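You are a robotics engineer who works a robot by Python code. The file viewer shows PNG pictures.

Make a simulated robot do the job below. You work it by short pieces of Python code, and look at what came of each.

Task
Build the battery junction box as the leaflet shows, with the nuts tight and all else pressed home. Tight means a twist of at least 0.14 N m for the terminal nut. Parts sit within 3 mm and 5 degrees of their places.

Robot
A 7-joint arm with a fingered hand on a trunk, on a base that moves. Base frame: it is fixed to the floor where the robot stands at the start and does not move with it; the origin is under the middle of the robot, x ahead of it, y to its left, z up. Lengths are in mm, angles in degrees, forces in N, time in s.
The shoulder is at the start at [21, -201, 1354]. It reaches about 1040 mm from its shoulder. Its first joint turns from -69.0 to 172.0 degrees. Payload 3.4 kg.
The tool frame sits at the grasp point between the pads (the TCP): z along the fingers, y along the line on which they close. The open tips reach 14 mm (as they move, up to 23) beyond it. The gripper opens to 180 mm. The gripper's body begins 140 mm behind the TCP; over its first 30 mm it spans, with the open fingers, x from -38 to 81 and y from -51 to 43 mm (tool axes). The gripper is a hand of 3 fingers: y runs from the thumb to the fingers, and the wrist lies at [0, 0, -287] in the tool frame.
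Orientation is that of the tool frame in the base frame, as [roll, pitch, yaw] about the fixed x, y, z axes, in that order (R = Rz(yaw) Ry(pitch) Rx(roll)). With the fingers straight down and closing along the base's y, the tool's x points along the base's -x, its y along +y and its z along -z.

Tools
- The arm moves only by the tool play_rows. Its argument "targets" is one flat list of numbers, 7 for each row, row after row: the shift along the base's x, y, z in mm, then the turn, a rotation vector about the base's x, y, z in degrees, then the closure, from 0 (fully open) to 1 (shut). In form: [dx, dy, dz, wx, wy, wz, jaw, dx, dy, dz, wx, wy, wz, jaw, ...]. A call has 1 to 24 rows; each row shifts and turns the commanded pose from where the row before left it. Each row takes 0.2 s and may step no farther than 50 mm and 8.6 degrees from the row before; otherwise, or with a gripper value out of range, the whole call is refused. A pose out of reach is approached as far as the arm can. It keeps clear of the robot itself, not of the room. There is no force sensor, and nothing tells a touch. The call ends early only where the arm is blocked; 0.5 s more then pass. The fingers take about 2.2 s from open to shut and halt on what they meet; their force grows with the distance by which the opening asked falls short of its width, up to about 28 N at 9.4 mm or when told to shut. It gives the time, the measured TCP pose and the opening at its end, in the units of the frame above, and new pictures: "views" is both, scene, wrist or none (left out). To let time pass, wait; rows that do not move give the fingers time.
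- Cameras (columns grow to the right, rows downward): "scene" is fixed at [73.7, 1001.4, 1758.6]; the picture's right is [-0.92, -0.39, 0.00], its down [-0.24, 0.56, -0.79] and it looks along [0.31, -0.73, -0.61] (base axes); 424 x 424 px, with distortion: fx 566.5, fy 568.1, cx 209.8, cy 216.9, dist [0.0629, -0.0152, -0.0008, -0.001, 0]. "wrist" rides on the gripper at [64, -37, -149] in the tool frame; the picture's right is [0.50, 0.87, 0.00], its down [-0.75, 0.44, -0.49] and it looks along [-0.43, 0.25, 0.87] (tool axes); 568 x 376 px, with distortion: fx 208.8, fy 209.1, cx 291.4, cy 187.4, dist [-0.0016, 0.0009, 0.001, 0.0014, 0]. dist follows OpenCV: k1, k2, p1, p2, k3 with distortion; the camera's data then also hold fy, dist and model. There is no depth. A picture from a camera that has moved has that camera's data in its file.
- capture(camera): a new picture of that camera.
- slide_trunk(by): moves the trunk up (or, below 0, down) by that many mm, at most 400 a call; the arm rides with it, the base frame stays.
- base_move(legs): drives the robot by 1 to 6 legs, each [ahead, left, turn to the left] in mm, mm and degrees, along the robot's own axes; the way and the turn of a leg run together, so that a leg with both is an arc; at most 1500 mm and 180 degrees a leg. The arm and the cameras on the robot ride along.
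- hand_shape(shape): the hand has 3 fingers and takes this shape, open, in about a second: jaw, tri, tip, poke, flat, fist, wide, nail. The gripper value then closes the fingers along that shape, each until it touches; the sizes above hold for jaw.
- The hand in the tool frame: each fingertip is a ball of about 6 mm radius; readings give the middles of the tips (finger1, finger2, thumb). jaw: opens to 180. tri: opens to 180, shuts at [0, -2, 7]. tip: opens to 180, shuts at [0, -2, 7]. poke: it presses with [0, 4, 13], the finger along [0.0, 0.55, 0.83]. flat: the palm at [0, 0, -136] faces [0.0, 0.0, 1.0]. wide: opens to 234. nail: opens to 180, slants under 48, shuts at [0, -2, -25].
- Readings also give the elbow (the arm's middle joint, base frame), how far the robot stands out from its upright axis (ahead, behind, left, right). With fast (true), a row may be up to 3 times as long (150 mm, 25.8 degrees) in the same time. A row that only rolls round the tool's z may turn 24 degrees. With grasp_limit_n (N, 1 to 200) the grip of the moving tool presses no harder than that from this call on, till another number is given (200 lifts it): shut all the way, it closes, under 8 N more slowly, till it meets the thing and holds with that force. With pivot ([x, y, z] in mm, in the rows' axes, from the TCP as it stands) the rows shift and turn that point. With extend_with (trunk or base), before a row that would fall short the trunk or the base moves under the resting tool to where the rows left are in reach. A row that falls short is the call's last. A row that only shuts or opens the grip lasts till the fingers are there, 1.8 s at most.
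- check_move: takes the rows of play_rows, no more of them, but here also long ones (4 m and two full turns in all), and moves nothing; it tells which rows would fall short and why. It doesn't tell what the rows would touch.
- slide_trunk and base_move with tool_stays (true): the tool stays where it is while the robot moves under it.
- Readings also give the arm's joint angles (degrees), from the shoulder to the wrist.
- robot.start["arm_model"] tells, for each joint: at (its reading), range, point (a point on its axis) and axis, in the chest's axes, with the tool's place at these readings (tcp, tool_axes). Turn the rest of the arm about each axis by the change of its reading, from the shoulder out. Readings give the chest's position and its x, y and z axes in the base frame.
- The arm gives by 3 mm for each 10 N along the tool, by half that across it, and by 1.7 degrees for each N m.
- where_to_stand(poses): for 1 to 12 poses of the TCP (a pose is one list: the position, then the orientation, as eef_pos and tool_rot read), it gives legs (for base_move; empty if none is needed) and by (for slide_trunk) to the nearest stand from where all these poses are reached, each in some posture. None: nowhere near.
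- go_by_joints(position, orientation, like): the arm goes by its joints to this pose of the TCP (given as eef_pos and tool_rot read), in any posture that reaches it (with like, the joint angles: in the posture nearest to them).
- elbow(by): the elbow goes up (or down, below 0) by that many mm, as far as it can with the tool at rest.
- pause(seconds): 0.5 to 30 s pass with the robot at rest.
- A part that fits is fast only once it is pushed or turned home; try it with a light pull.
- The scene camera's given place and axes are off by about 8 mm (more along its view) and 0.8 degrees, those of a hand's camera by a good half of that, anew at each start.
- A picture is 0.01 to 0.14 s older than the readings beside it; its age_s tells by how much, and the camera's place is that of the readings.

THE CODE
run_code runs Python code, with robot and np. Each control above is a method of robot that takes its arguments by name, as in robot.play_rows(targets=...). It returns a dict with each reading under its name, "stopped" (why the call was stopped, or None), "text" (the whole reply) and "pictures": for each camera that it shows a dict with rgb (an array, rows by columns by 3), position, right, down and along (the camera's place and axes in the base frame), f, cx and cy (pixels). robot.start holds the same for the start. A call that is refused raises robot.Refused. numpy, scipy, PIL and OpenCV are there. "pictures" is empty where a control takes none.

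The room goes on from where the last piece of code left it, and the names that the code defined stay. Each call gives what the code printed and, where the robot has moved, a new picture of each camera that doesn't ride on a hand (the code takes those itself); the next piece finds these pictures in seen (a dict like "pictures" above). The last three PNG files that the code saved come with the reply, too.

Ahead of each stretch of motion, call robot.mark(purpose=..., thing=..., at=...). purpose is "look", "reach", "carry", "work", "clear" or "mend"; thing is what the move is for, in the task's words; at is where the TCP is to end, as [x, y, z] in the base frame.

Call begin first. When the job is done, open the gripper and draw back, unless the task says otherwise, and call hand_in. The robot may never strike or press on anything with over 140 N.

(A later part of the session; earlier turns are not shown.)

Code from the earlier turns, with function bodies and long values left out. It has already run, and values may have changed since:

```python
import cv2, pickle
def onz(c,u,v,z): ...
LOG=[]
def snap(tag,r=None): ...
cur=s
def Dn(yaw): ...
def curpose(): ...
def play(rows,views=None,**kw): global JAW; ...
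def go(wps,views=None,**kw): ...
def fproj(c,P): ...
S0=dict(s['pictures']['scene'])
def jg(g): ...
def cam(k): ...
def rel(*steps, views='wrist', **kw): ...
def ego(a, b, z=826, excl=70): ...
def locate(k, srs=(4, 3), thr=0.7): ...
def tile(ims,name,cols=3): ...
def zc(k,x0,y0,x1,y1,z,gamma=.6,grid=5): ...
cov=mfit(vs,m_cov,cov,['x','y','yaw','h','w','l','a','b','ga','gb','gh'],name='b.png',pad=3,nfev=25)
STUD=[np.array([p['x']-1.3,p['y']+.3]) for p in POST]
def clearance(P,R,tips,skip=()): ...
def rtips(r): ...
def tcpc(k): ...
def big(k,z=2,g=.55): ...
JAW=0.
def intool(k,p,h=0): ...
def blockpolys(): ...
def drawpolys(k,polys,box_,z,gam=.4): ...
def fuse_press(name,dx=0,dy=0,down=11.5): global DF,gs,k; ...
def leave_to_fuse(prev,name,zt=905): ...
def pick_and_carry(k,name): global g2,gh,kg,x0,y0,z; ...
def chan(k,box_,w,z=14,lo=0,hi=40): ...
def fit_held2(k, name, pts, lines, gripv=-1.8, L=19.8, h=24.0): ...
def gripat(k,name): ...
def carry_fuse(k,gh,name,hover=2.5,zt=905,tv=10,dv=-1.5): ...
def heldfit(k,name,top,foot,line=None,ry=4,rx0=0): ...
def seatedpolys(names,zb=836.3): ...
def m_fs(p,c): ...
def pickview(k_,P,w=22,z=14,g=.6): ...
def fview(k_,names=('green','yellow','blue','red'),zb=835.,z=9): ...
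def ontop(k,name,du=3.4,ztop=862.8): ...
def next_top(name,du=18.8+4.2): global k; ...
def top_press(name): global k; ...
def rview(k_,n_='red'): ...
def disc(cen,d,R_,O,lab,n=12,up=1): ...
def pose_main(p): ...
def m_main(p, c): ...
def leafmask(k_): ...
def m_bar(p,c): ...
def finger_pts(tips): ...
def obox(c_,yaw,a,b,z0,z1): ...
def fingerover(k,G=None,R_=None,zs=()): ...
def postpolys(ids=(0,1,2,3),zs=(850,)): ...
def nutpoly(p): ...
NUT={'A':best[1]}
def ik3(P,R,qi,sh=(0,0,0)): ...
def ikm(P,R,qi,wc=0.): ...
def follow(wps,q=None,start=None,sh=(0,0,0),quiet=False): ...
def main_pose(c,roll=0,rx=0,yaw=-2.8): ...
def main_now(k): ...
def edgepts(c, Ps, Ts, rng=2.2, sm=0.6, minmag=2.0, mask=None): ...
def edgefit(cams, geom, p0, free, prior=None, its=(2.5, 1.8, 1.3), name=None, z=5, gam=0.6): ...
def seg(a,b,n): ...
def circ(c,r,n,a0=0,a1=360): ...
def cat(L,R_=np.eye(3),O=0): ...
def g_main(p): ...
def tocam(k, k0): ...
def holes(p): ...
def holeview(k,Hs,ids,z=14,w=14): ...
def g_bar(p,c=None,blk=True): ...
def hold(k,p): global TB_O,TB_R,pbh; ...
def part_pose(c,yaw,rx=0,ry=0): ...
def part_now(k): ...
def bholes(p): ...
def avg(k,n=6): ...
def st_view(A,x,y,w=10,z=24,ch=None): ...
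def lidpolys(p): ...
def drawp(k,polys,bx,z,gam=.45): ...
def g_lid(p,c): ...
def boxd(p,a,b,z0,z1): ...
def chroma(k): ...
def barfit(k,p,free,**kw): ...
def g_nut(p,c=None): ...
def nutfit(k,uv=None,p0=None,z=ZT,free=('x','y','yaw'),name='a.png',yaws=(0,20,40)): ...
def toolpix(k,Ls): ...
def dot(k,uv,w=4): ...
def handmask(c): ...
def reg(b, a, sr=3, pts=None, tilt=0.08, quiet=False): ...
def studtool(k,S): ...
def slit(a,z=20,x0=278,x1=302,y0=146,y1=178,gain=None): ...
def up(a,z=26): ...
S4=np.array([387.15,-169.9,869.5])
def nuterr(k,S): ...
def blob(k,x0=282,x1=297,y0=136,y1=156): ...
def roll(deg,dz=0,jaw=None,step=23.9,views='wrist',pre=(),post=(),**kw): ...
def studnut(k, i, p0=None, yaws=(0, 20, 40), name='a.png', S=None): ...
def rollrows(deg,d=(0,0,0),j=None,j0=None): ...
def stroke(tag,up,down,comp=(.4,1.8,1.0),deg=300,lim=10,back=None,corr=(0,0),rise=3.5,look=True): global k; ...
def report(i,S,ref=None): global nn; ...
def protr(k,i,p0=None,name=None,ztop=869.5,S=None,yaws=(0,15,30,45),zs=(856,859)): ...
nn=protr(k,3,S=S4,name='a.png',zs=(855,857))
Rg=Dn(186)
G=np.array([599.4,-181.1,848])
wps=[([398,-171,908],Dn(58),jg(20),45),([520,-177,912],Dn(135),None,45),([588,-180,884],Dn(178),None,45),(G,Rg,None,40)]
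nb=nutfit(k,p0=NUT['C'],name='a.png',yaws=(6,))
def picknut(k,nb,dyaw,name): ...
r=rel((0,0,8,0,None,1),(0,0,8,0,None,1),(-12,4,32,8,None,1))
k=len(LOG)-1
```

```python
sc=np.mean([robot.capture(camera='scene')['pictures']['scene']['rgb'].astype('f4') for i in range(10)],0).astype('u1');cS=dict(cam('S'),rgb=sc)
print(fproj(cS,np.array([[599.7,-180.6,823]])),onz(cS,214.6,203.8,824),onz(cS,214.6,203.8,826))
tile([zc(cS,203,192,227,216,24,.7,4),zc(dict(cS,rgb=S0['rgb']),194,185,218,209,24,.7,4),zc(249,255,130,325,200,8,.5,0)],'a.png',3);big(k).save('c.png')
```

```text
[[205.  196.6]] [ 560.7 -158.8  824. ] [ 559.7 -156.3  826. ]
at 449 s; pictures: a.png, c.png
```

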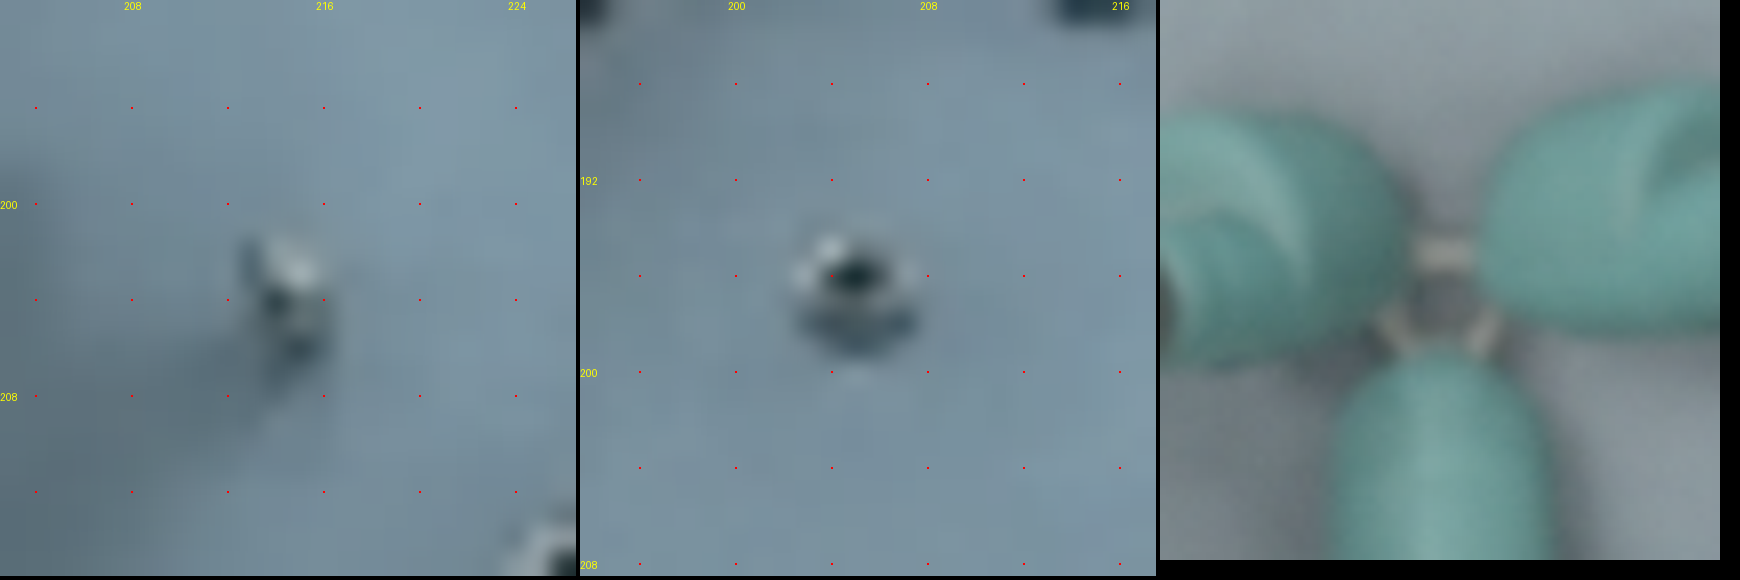

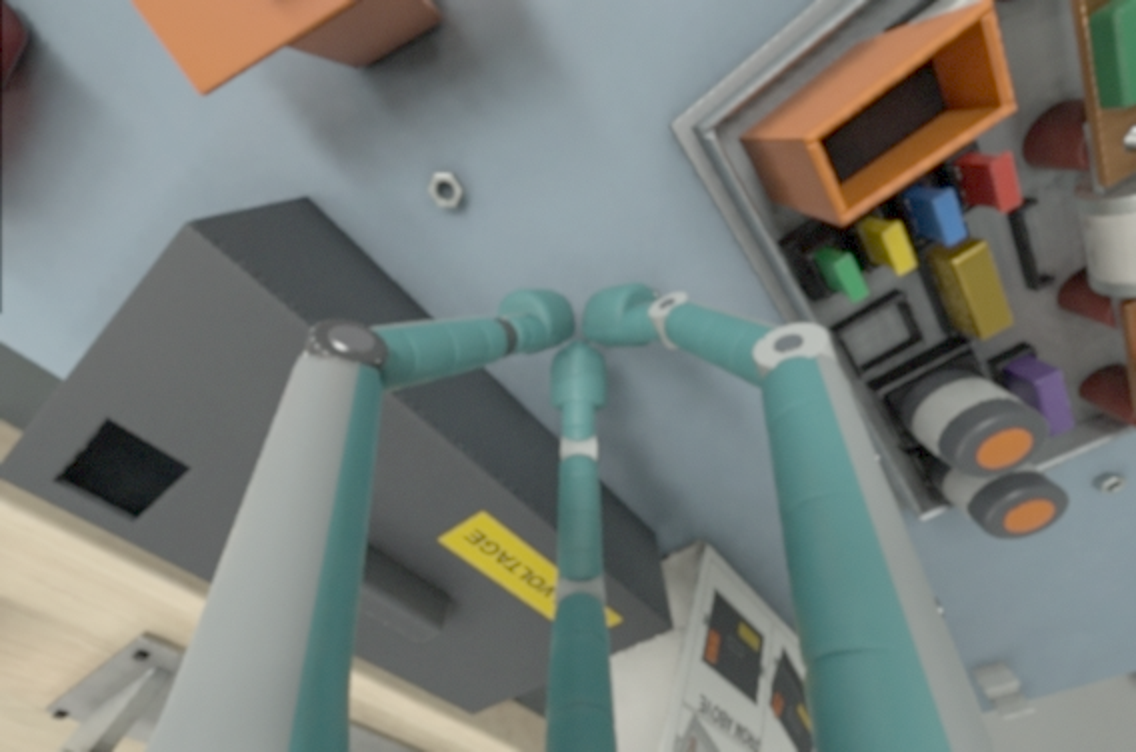

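```python
robot.mark(purpose='mend',thing='terminal nut',at=[560.,-157.,835.])
P,R=curpose();r=go([([561,-158,858],Dn(199),jg(26),30)],views='wrist');snap('over fallen nut',r);k=len(LOG)-1;avg(k,4);locate(k)
zc(k,255,120,325,190,14,.6,5).save('b.png')
```

```text
t 450.3 pos [562.6, -158.4, 858.5] rot [-179.6, 0.1, -161.0] gap 25.8 stop None q [54.4, 33.6, -70.4, 78.9, 61.1, -82.9, -66.6]
   tips [[17.5, 9.9, 7.2], [-15.6, 10.1, 7.7], [0.1, -19.9, 7.1]]
pic 251 over fallen nut [ 514.5 -213.  1007.6]
locate 251 [0.13, -0.99, -0.1, 0.03, -0.06, 0.1] nut3:0.2 lf0:0.3 pc0:1.1 pc1:0.7 pc5:0.6 orB2:0.8
at 450 s; pictures: scene, b.png
```

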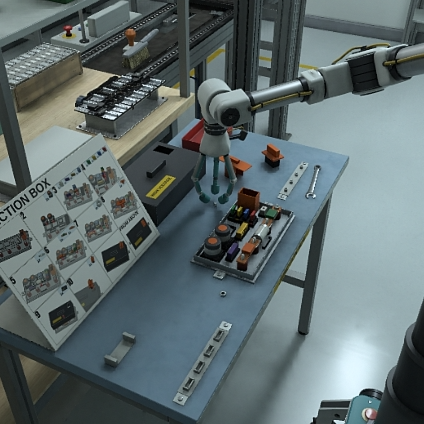

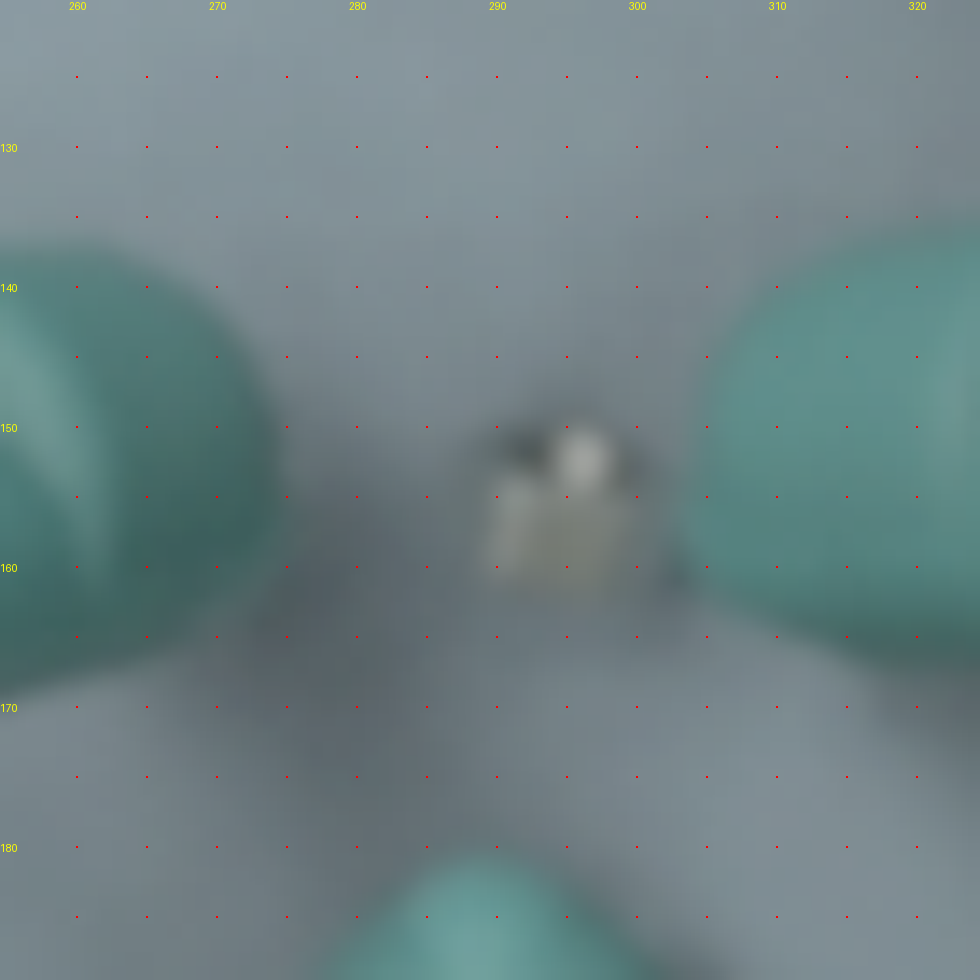

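```python
c=cam(k);N0=onz(c,295,157.5,832.7);a_,b_=onz(c,295.4,153.5,832.7),onz(c,294.6,161.5,832.7);e=(a_-b_);print(N0,np.linalg.norm(e),np.degrees(np.arctan2(e[1],e[0])))
P,R=tcpc(k);e=R@np.array([.866,-.5,0]);e[2]=0;G=np.r_[N0[:2],839]+5.5*e;d=G-P;print(d)
r=rel((d[0],d[1],d[2]+10,0,None,1),(0,0,-10,0,None,1),(*(e*10),0,None,3),(*(-e*4+[0,0,7]),0,jg(22),1));snap('nut tipped',r);k=len(LOG)-1;avg(k,3)
zc(k,255,120,325,190,12,.6,5).save('b.png')
```

```text
[ 558.3 -156.9  832.7] 7.40008865091114 -135.92843755358214
[ -8.2  -2.  -18.5]
t 452.0 pos [549.3, -164.6, 845.5] rot [-179.8, -0.1, -161.3] gap 22.5 stop None q [52.7, 34.9, -70.4, 80.5, 60.5, -82.0, -66.1]
   tips [[15.3, 8.1, 6.7], [-15.4, 7.9, 6.8], [-0.4, -16.3, 6.8]]
pic 252 nut tipped [ 501.1 -220.   994.4]
at 452 s; pictures: scene, b.png
```

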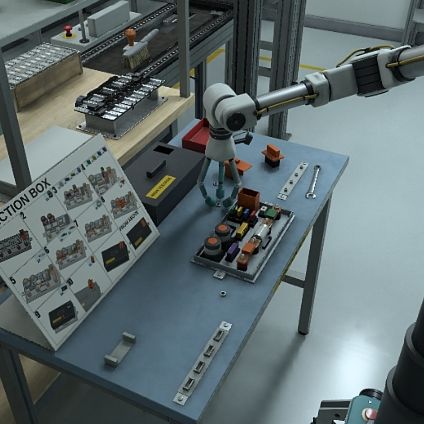

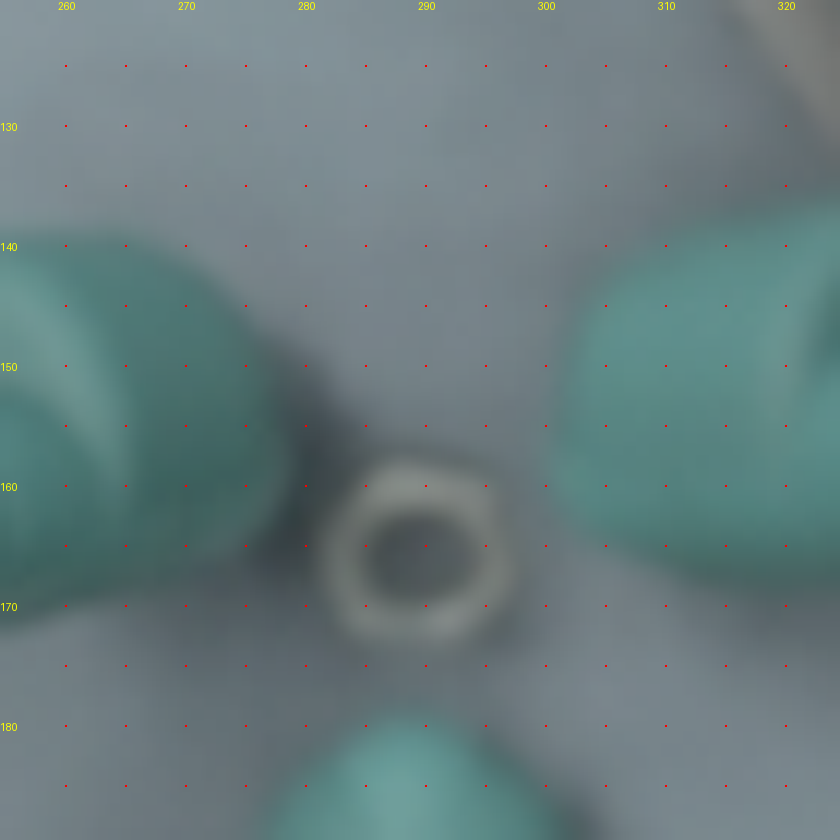

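```python
robot.mark(purpose='reach',thing='terminal nut',at=[552.,-161.,835.])
reg(k,251);nb=nutfit(k,(289,165.5),name='a.png');print(intool(k,nb))
def picknut(k,nb,dyaw,name,z=834.6):
    P,R=tcpc(k);io=intool(k,nb);d=R@np.r_[io[:2]-[0,-.7],0];zz=(P[2]+cur['eef_pos'][2])/2;print(P,d,dyaw)
    r=rel((d[0],d[1],-4,dyaw,jg(20),None),(0,0,z-zz+4,0,None,2));snap('at '+name,r);n1=nutfit(len(LOG)-1,p0=nb,yaws=(nb['yaw'],));io=intool(len(LOG)-1,n1);print(io)
    assert np.linalg.norm(io[:2]-[0,-.8])<2.2
    r=rel((0,0,0,0,1.0,1),grasp_limit_n=6.5);snap(name+' closed',r);print('tip r',np.linalg.norm(np.array(cur['fingertips'])[:,:2],axis=1))
dy=(nb['yaw']-cur['tool_rot'][2]+30)%60-30
picknut(k,nb,dy,'nut C');k=len(LOG)-1;tile([zc(j,255,130,325,200,8,.5,0) for j in (k-1,k)],'b.png',2)
```

```text
reg 252<-251 n 9 med 0.10 TCP [549.95, -165.18, 844.5]
x=552.42(0.12) y=-162.19(0.12) yaw=9.01(3.59) med 0.20
x=552.41(0.12) y=-162.21(0.13) yaw=9.79(3.67) med 0.20
x=552.36(0.17) y=-162.33(0.14) yaw=37.78(5.95) med 0.21
x=552.42(0.12) y=-162.24(0.12) yaw=8.37(3.82) med 0.17
[-3.4  2.2 25. ]
[ 550.  -165.2  844.5] [ 2.3  3.8 -0. ] -10.33486248441514
t 453.1 pos [552.4, -160.7, 836.0] rot [-180.0, -0.2, -171.2] gap 22.3 stop None q [51.6, 33.3, -69.1, 78.2, 59.4, -81.9, -57.2]
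   tips [[15.3, 8.1, 6.7], [-15.0, 8.4, 7.2], [-0.4, -16.3, 6.8]]
pic 253 at nut C [ 495.5 -207.3  986. ]
x=553.07(0.10) y=-162.53(0.11) yaw=8.45(2.97) med 0.17
x=553.08(0.10) y=-162.52(0.11) yaw=7.98(2.94) med 0.16
[-0.5 -1.4 16.7]
t 454.4 pos [553.0, -160.0, 837.2] rot [-180.0, -0.1, -171.2] gap 8.8 stop None q [51.7, 33.3, -69.0, 78.3, 59.4, -82.0, -57.2]
   tips [[5.1, 2.9, 6.2], [-7.3, 4.4, 5.2], [-0.1, -7.2, 6.1]]
pic 254 nut C closed [ 495.7 -206.8  987. ]
tip r [5.9 8.5 7.2]
at 454 s; pictures: scene, a.png, b.png
```

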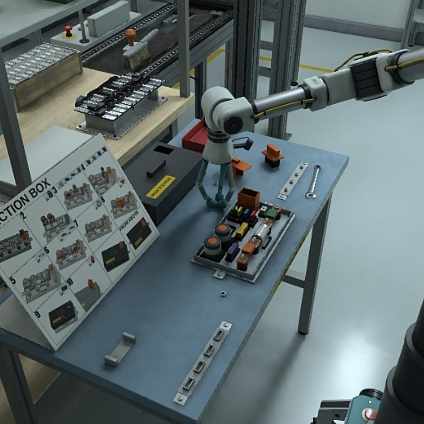

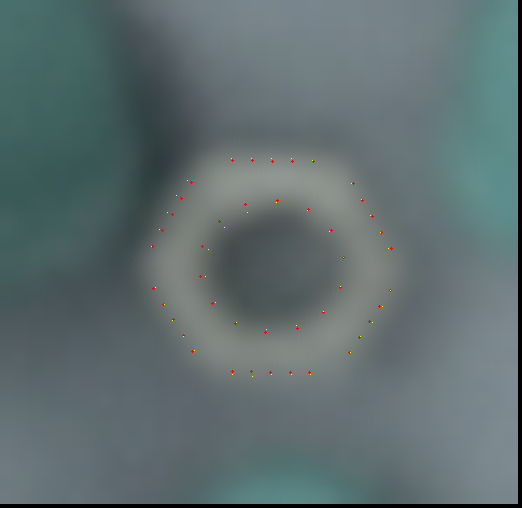

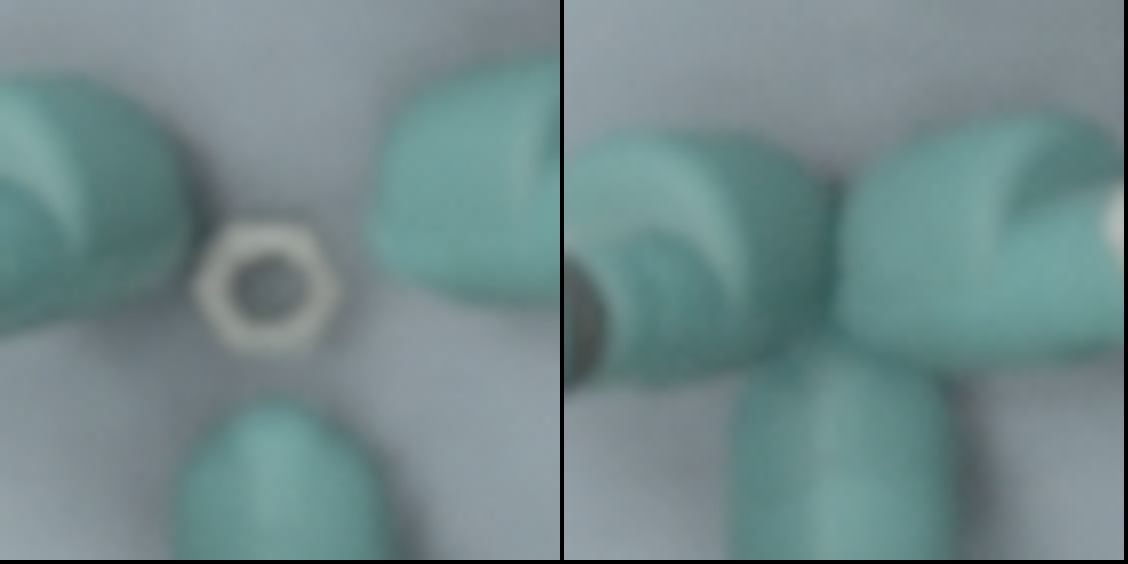

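```python
robot.mark(purpose='carry',thing='terminal nut',at=[float(STUD[2][0]),float(STUD[2][1]),881.])
r=rel((0,0,-1.8,0,None,1),(0,0,0,0,None,1),(0,0,8,0,None,1),(0,0,8,0,None,1),(0,2,16,4,None,1),grasp_limit_n=7);snap('nut C lifted',r);k=len(LOG)-1;A=avg(k,4)
tile([zc(k,230,90,350,210,5,.5,0),zc(robot.capture(camera='scene')['pictures']['scene'],190,170,240,220,12,.6,0),slit(A)],'b.png',3)
```

```text
t 456.1 pos [550.9, -159.5, 865.9] rot [180.0, -0.2, -167.4] gap 8.7 stop None q [53.2, 34.8, -68.5, 82.0, 60.8, -84.9, -59.5]
   tips [[5.1, 2.9, 6.2], [-6.4, 4.5, 6.2], [-0.1, -7.2, 6.1]]
pic 255 nut C lifted [ 497.3 -209.2 1015.3]
at 456 s; pictures: scene, b.png
```

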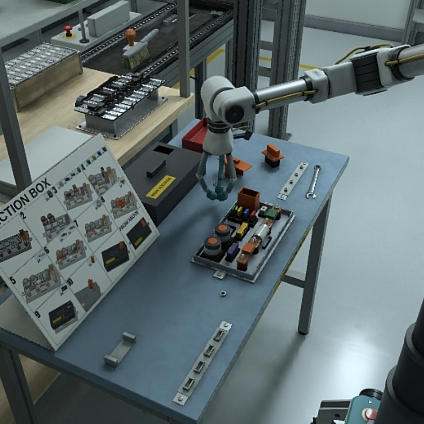

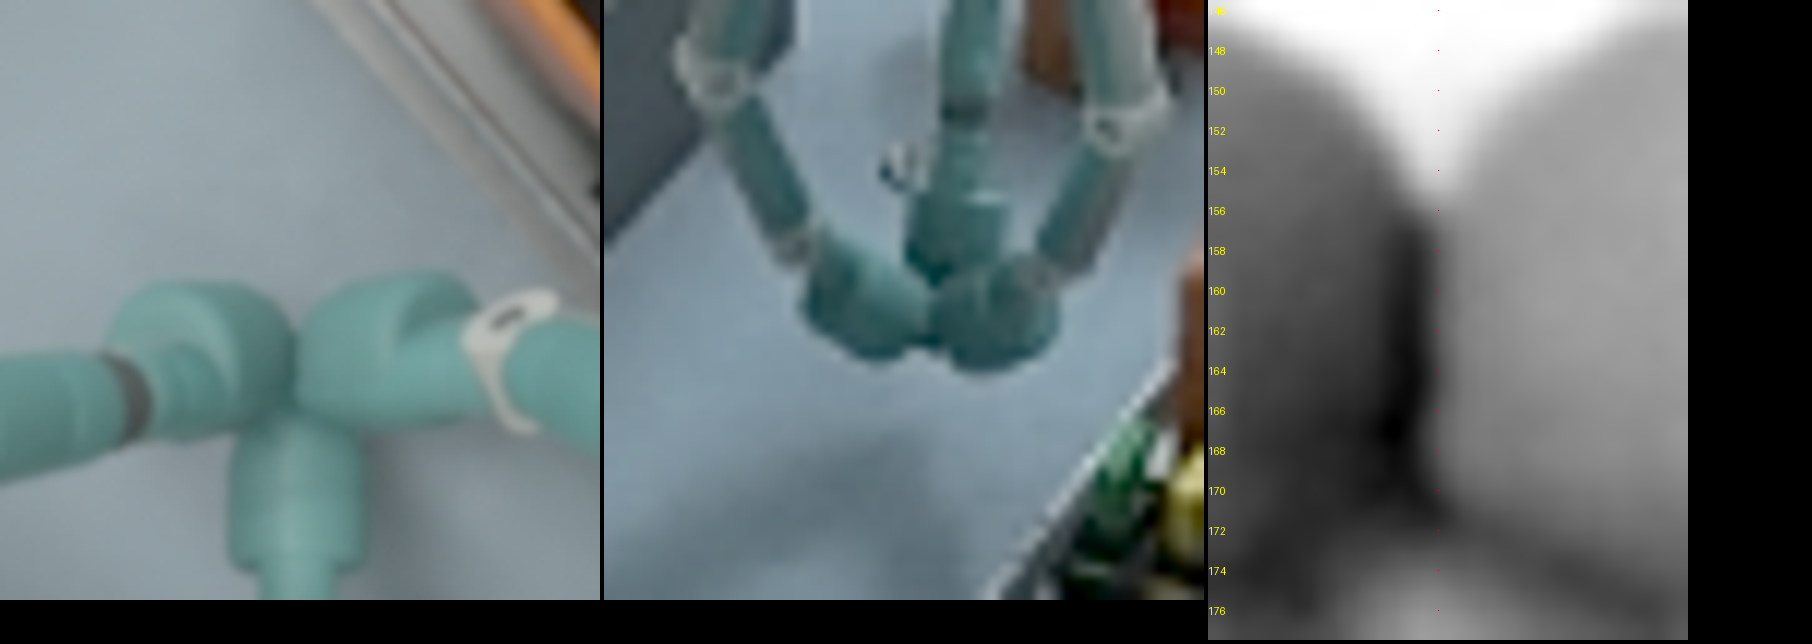

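```python
def padshift(k,k0=218):
    # shift of each pad against picture k0, from their outlines, in tool mm
    def f(j):
        a=LOG[j]['rgb'].astype('f4');s=(a[...,1]+a[...,2]-2*a[...,0])/(a.sum(2)/3+10);return cv2.GaussianBlur(np.clip(s,0.12,.42),(0,0),.7)
    A,B=f(k0),f(k);out=[]
    for nm,bx in (('f1',(293,138,326,178)),('f2',(272,178,308,208)),('th',(246,139,286,182))):
        x0,y0,x1,y1=bx;m=4;T=cv2.resize(A[y0:y1,x0:x1],None,fx=5,fy=5,interpolation=cv2.INTER_CUBIC);I=cv2.resize(B[y0-m:y1+m,x0-m:x1+m],None,fx=5,fy=5,interpolation=cv2.INTER_CUBIC)
        M=cv2.matchTemplate(I,T,cv2.TM_CCOEFF_NORMED);y,x=np.unravel_index(M.argmax(),M.shape);out.append([x/5-m,y/5-m]);print(nm,np.round(out[-1],1),round(float(M.max()),2),end='; ')
    d=np.mean(out,0)/1.22;t=d[0]*np.array([.5,.866])+d[1]*np.array([-.866,.5]);print('mean in tool',t.round(2));return t
for j in (217,220,222,181,254,255): padshift(j)
tile([zc(j,240,130,335,215,8,.5,5) for j in (218,255)],'b.png',2)
```

```text
f1 [-4.  -3.6] 0.7; f2 [-2.6  3.8] 0.77; th [0.2 0.6] 0.7; mean in tool [-1.1 -1.4]
f1 [ 0.  -0.8] 0.95; f2 [1.6 4. ] 0.53; th [1.4 1.2] 0.87; mean in tool [-0.6  1.3]
f1 [-0.8  0.4] 0.95; f2 [0. 4.] 0.37; th [1.4 1.2] 0.83; mean in tool [-1.2  0.9]
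f1 [-4.  -1.8] 0.85; f2 [1.  1.2] 0.74; th [-0.2 -0.2] 0.7; mean in tool [-0.2 -0.9]
f1 [-4.  0.] 0.91; f2 [-0.8  4. ] 0.49; th [1. 0.] 0.8; mean in tool [-1.5 -0.3]
f1 [-4.  -0.2] 0.92; f2 [0.2 4. ] 0.58; th [ 0.8 -0.4] 0.7; mean in tool [-1.2 -0.2]
at 456 s; pictures: b.png
```

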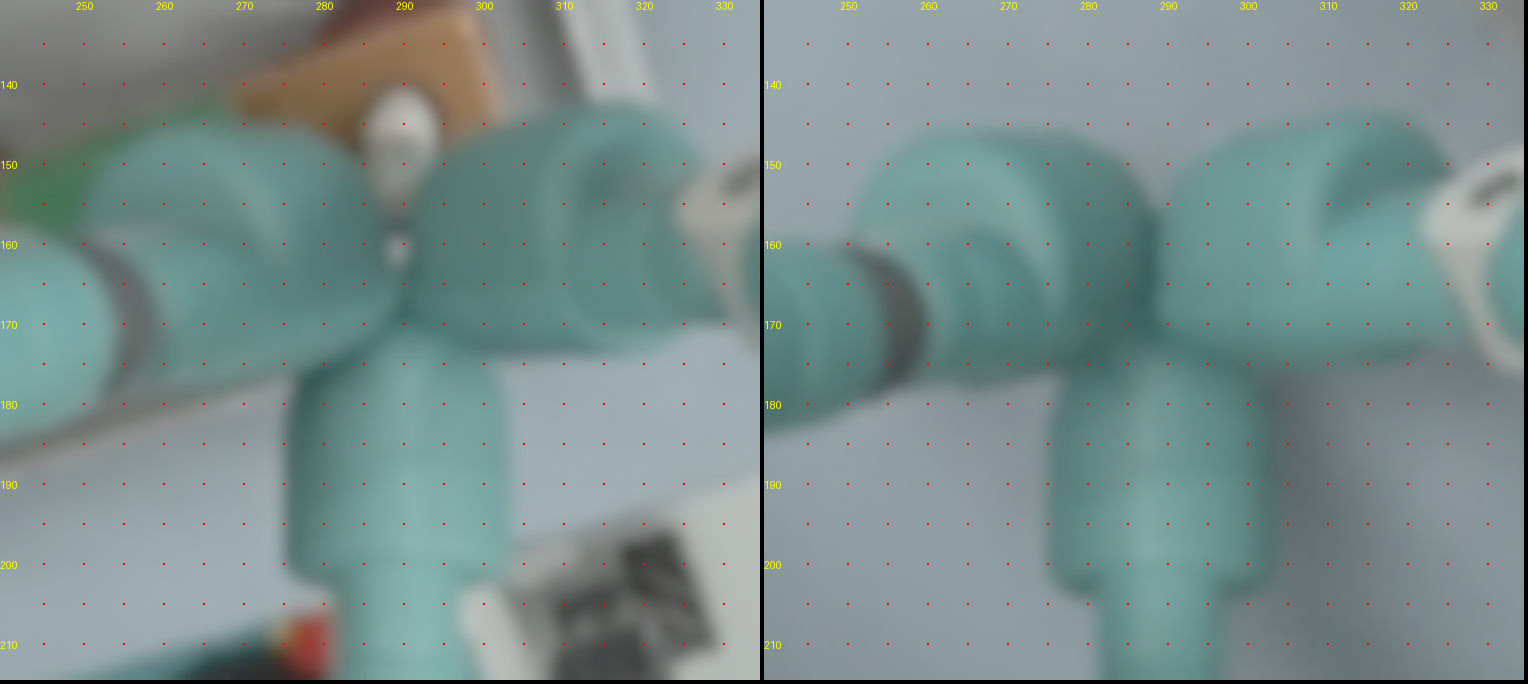

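```python
NOFF=np.array([-.9,-.9,17.8]);Rg=Dn(308);G=np.r_[STUD[2],916]-Rg@np.r_[NOFF[:2],0];P,R=curpose()
wps=[([535,-150,906],Dn(208),None,45),([450,-120,919],Dn(265),None,45),(G,Rg,None,30)];follow([('w',w[0],w[1]) for w in wps])
r=go(wps,views='wrist');snap('over stud3',r);k=len(LOG)-1;A=avg(k,4);locate(k);reg(k,218);kh=k
tile([zc(k,255,105,325,185,9,.6,5),drawpolys(k,postpolys([2])[1:],(255,105,325,185),9,.6),slit(A)],'b.png',3);print(fproj(cam(k),np.array([np.r_[STUD[2],869.5]])));u=blob(k);print(u,onz(cam(k),*u,855.5))
```

```text
w            [ 55.  39. -69.  90.  63. -88. -71.] err 0.0
  w            [  56.   47.  -76.  110.   64.  -87. -113.] err 0.0
  w            [  57.   50.  -83.  121.   62.  -85. -147.] err 0.0
t 459.9 pos [391.0, -100.3, 916.7] rot [-179.7, 0.0, -51.9] gap 8.7 stop None q [57.1, 49.4, -82.9, 121.3, 62.0, -85.4, -146.1]
   tips [[5.1, 2.9, 6.2], [-6.4, 4.5, 6.2], [-0.1, -7.2, 6.1]]
pic 256 over stud3 [ 458.9 -128.6 1066.3]
locate 256 [0.26, -0.13, -0.46, -0.04, -0.09, -0.04] tabR:0.5 stripb:0.5 pk1:1.2 pk3:0.4 pc0:0.2 pc1:0.5 pc5:0.7 pc8:0.6 pc9:0.1 strip2:0.5 orB2:0.0
reg 256<-218 n 15 med 0.13 TCP [390.97, -101.07, 916.97]
[[289.5 151.1]]
[289.9 142.9] [ 393.7 -101.7  855.5]
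at 460 s; pictures: scene, b.png
```

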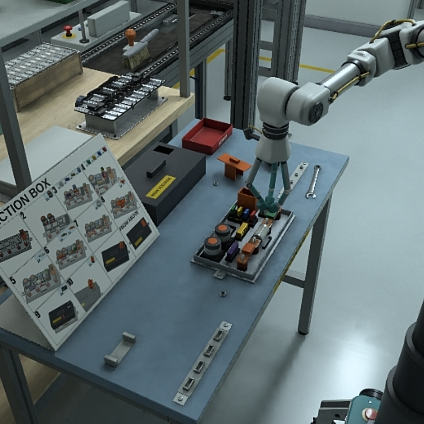

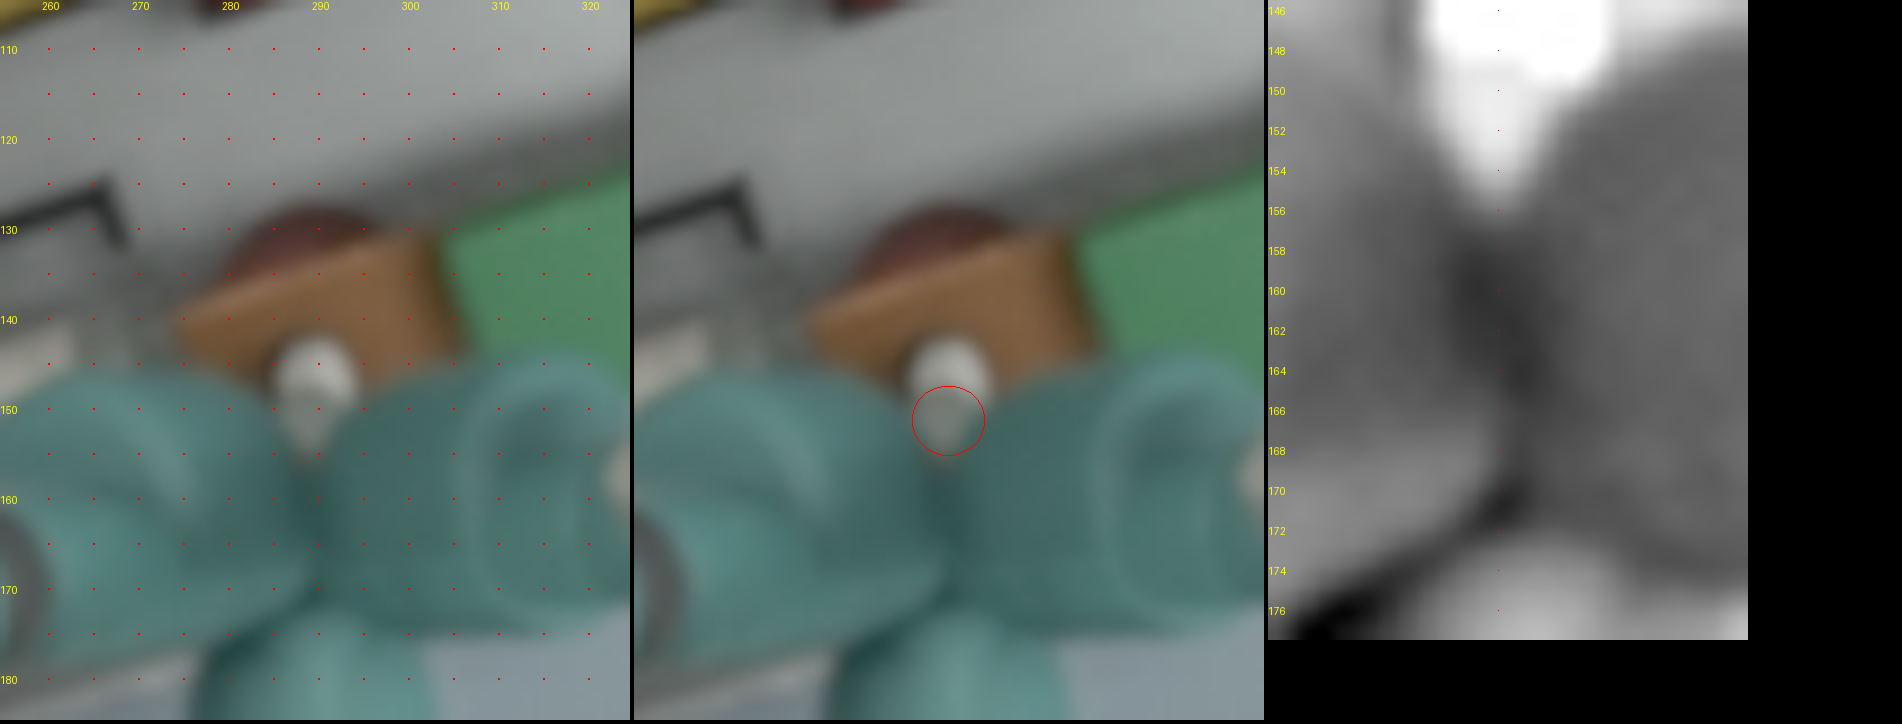

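```python
NOFF=np.array([-1.0,-.8,17.8]);S3=np.array([390.55,-100.0,869.5]);BOFF=np.array([3.15,-1.7])
e=nuterr(k,S3);print(e)
r=rel((e[0],e[1],e[2]+2+8,0,None,1),(0,0,-8,0,None,1));snap('nut C low',r);k=len(LOG)-1;A=avg(k,4);reg(k,kh);print(nuterr(k,S3));u=blob(k,y0=143);print(u,onz(cam(k),*u,855.5)[:2]-BOFF)
tile([zc(k,255,105,325,185,8,.6,0),slit(A)],'b.png',2)
```

```text
[ -0.6  -0.3 -29.7]
t 460.6 pos [390.8, -100.9, 889.9] rot [-179.8, 0.1, -52.0] gap 8.7 stop None q [55.0, 48.6, -84.2, 118.9, 59.5, -83.1, -146.7]
   tips [[5.1, 2.9, 6.2], [-6.4, 4.5, 6.2], [-0.1, -7.2, 6.1]]
pic 257 nut C low [ 458.4 -128.2 1040.5]
reg 257<-256 n 22 med 0.13 TCP [390.2, -101.57, 890.32]
[ 0.2  0.2 -3. ]
[288.8 150.4] [ 391.3 -100.4]
at 461 s; pictures: scene, b.png
```

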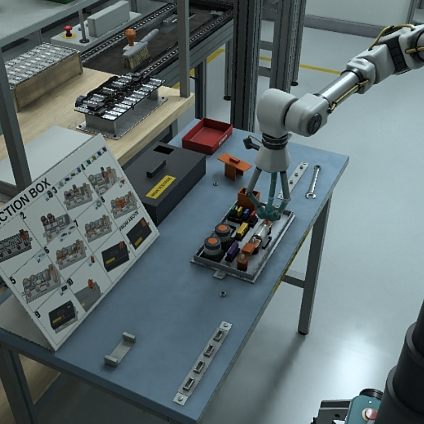

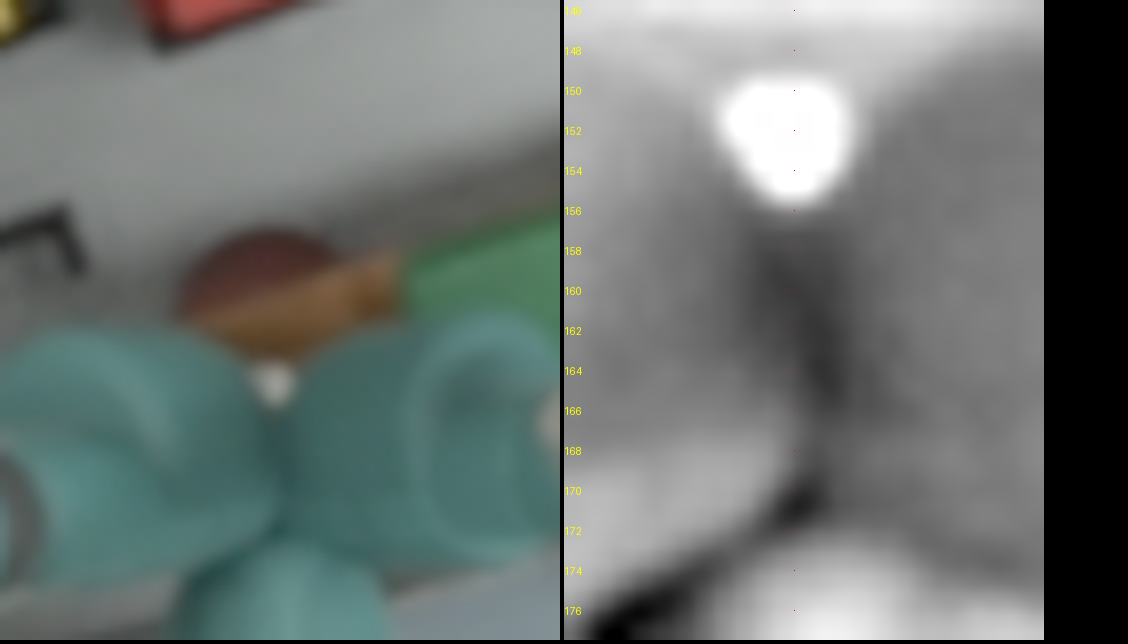

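```python
r=rel((.5,0,-2,0,None,1),(0,0,-5.5,0,None,2));snap('nut C on stud',r);k=len(LOG)-1;A=avg(k,3);reg(k,k-1);print(nuterr(k,S3));x=ego(k-1,k,z=840)
if x[2]<-6.6:
    r=rel((0,0,-3.2,0,None,2));snap('nut C deeper',r);k=len(LOG)-1;A=avg(k,3);reg(k,k-1);print(nuterr(k,S3));ego(k-1,k,z=840)
tile([zc(k,255,105,325,185,8,.6,0),slit(A)],'b.png',2)
```

```text
t 461.7 pos [390.4, -100.6, 882.8] rot [-179.7, 0.0, -52.0] gap 8.7 stop None q [54.5, 48.2, -84.6, 117.9, 58.7, -82.4, -146.9]
   tips [[5.1, 2.9, 6.2], [-6.0, 4.3, 6.4], [-0.6, -6.0, 4.8]]
pic 258 nut C on stud [ 459.3 -128.7 1031.1]
reg 258<-257 n 20 med 0.05 TCP [390.94, -101.19, 881.61]
[-0.6 -0.2  5.7]
ego 257->258 TCP shift [0.69, 0.76, -8.73] turn [-0.27, 0.07, -0.01] n 134 med 0.20
t 462.5 pos [390.7, -100.9, 880.7] rot [-179.7, 0.0, -52.0] gap 8.5 stop None q [54.3, 48.1, -84.7, 117.7, 58.6, -82.2, -147.0]
   tips [[5.0, 4.4, 5.8], [-7.6, 4.0, 5.6], [0.1, -4.9, 5.1]]
pic 259 nut C deeper [ 458.8 -128.5 1030.6]
reg 259<-258 n 20 med 0.04 TCP [390.79, -101.45, 879.89]
[-0.4  0.1  7.4]
ego 258->259 TCP shift [-0.04, -0.35, -1.82] turn [-0.05, -0.06, 0.0] n 139 med 0.07
at 463 s; pictures: scene, b.png
```

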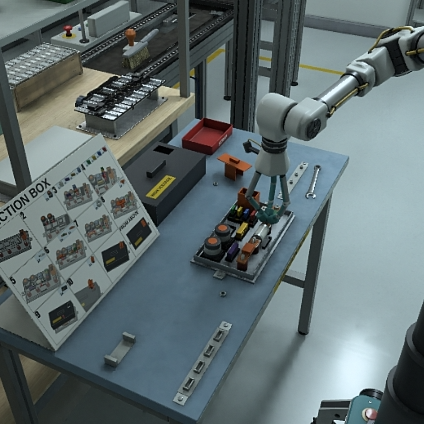

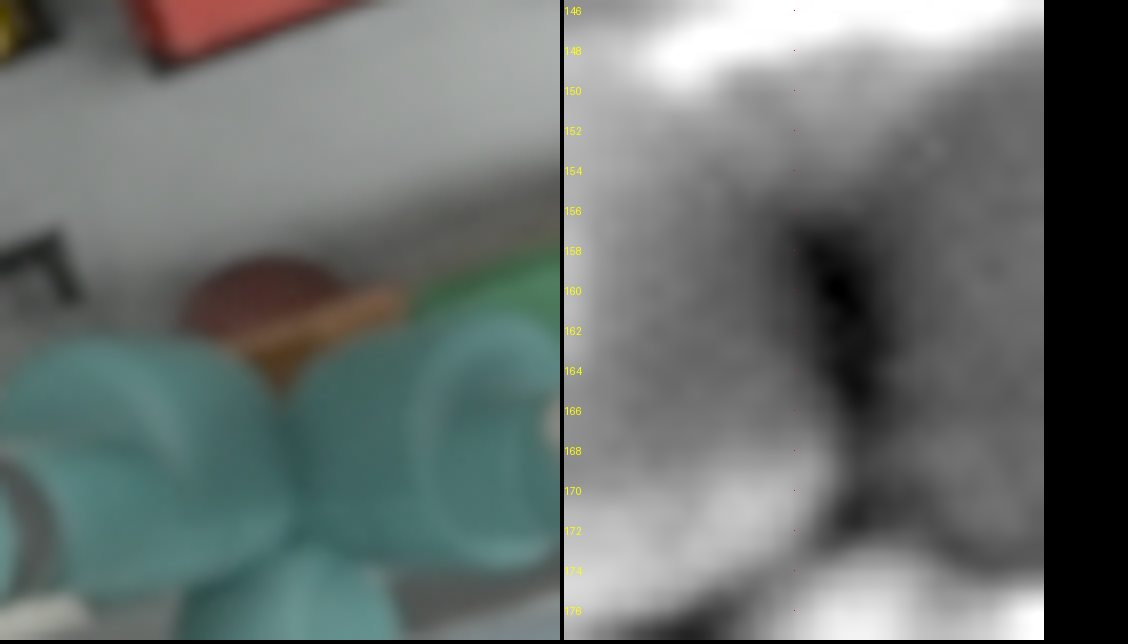

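```python
robot.mark(purpose='work',thing='terminal nut',at=[390.5,-100.,878.])
r=play(rollrows(-300,(.3,1.5,0),1.0),'wrist');snap('C1 turned',r)
r=play([[0,0,1.4,0,0,0,jg(14)],[0,0,2.1,0,0,0,jg(24)]],'wrist');snap('C1 open',r);k=len(LOG)-1;avg(k,3);reg(k,224,sr=4)
tile([zc(j,250,125,330,205,9,.55,0) for j in (k-1,k)],'b.png',2)
```

```text
t 465.8 pos [390.7, -100.6, 880.6] rot [-179.5, -0.1, 8.0] gap 6.7 stop None q [24.2, 33.7, -45.2, 115.4, 42.2, -105.0, 135.3]
   tips [[6.0, 2.7, 6.2], [-3.5, 4.2, 4.9], [0.1, -4.9, 5.1]]
pic 260 C1 turned [ 450.7  -55.7 1030.7]
t 466.7 pos [391.3, -99.5, 879.8] rot [-179.4, 0.2, 8.1] gap 23.6 stop None q [24.3, 33.6, -45.2, 115.5, 42.4, -105.2, 135.5]
   tips [[15.3, 8.6, 6.5], [-17.2, 10.0, 8.0], [0.0, -17.5, 7.4]]
pic 261 C1 open [ 449.9  -53.6 1030.7]
reg: too few 2
at 467 s; pictures: scene, b.png
```

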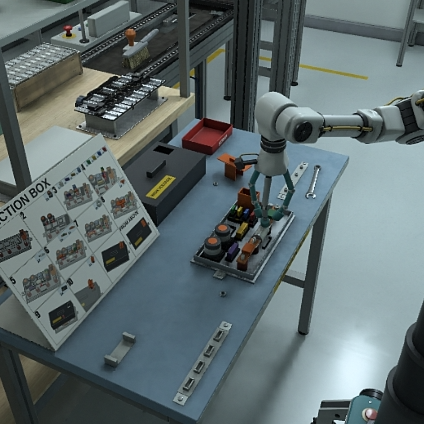

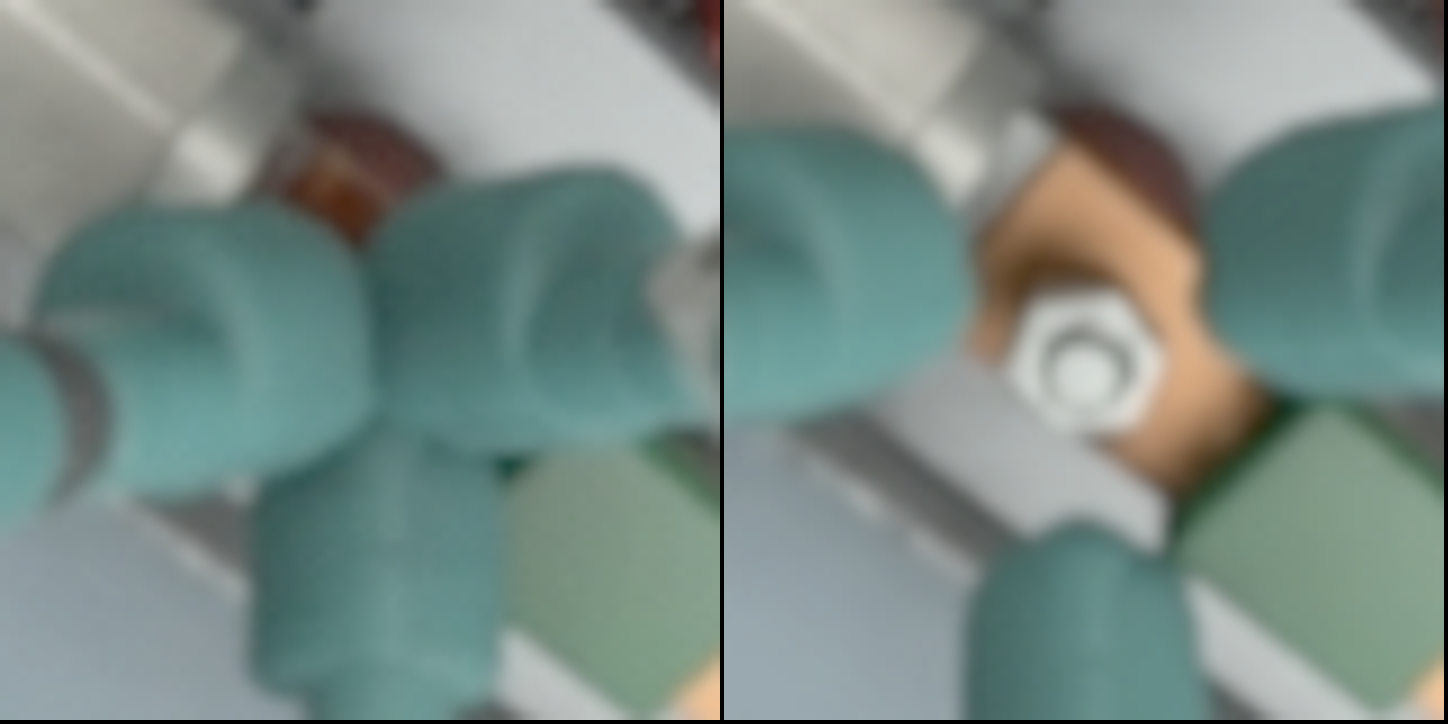

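```python
nn=protr(k,2,S=S3,name='a.png',zs=(859,861));print(studtool(k,[nn['x'],nn['y'],nn['z']]))
def spin(tag,up,down,comp=(.3,1.3,1.2),corr=(-.3,-1.3),deg=300,gap=7,lim=4,look=True,j0=None):
    global k
    j0=JAW if j0 is None else j0;rows=[[0,0,up,0,0,0,j0]];n=int(np.ceil(deg/23.9))
    for i in range(n): rows.append([corr[0]/n,corr[1]/n,0,0,0,deg/n,j0+(jg(gap)-j0)*np.clip((i-n+6)/4,0,1)])
    rows+=[[0,0,-down/2,0,0,0,jg(gap)]]*2
    r=play(rows,'wrist',grasp_limit_n=lim);snap(tag+' on',r)
    r=play(rollrows(-deg,comp,jg(gap)),'wrist');snap(tag+' turned',r)
    if look: r=play([[0,0,3,0,0,0,jg(14)],[0,0,3,0,0,0,jg(20)]],'wrist');snap(tag+' open',r);avg(len(LOG)-1,2)
    k=len(LOG)-1
spin('C2',1.5,7.3);reg(k,k-3);nn=protr(k,2,S=S3,name='a.png',zs=(857,860));print(studtool(k,[nn['x'],nn['y'],nn['z']]));reg(k-2,259)
tile([zc(j,250,125,330,205,6,.55,0) for j in (k-2,k-1,k)],'b.png',3)
```

```text
261 x=390.51(0.30) y=-98.42(0.27) z=860.78(0.96) yaw=16.02(3.82) af=12.97(0.24) rt=2.41(0.20) med 0.15
[-0.7  0.9 20.2]
t 470.5 pos [390.8, -99.5, 879.1] rot [-180.0, 0.2, -51.9] gap 8.7 stop None q [61.6, 48.5, -93.3, 117.8, 61.2, -77.7, -144.8]
   tips [[5.7, 2.5, 5.6], [-6.6, 3.7, 5.4], [0.0, -7.7, 5.4]]
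pic 262 C2 on [ 459.6 -128.6 1029. ]
t 473.8 pos [393.0, -100.2, 878.7] rot [-179.7, -0.2, 8.3] gap 7.3 stop None q [23.9, 33.1, -45.0, 115.1, 41.4, -105.2, 134.8]
   tips [[5.7, 2.5, 5.6], [-5.5, 7.7, 6.7], [-0.6, -9.1, 7.4]]
pic 263 C2 turned [ 450.2  -55.  1029.3]
t 474.8 pos [391.6, -99.3, 881.1] rot [-179.7, 0.0, 7.9] gap 19.3 stop None q [23.9, 33.1, -44.7, 115.6, 41.7, -105.7, 135.2]
   tips [[14.1, 7.9, 6.8], [-14.5, 9.2, 7.8], [0.0, -16.6, 8.3]]
pic 264 C2 open [ 448.9  -55.8 1033.8]
reg 264<-261 n 18 med 0.06 TCP [391.89, -97.79, 882.88]
264 x=390.36(0.19) y=-98.47(0.17) z=860.08(0.67) yaw=21.92(3.95) af=13.18(0.22) rt=2.53(0.14) med 0.12
[-1.6  0.6 22.8]
reg 262<-259 n 20 med 0.05 TCP [390.19, -100.88, 879.23]
at 475 s; pictures: scene, a.png, b.png
```

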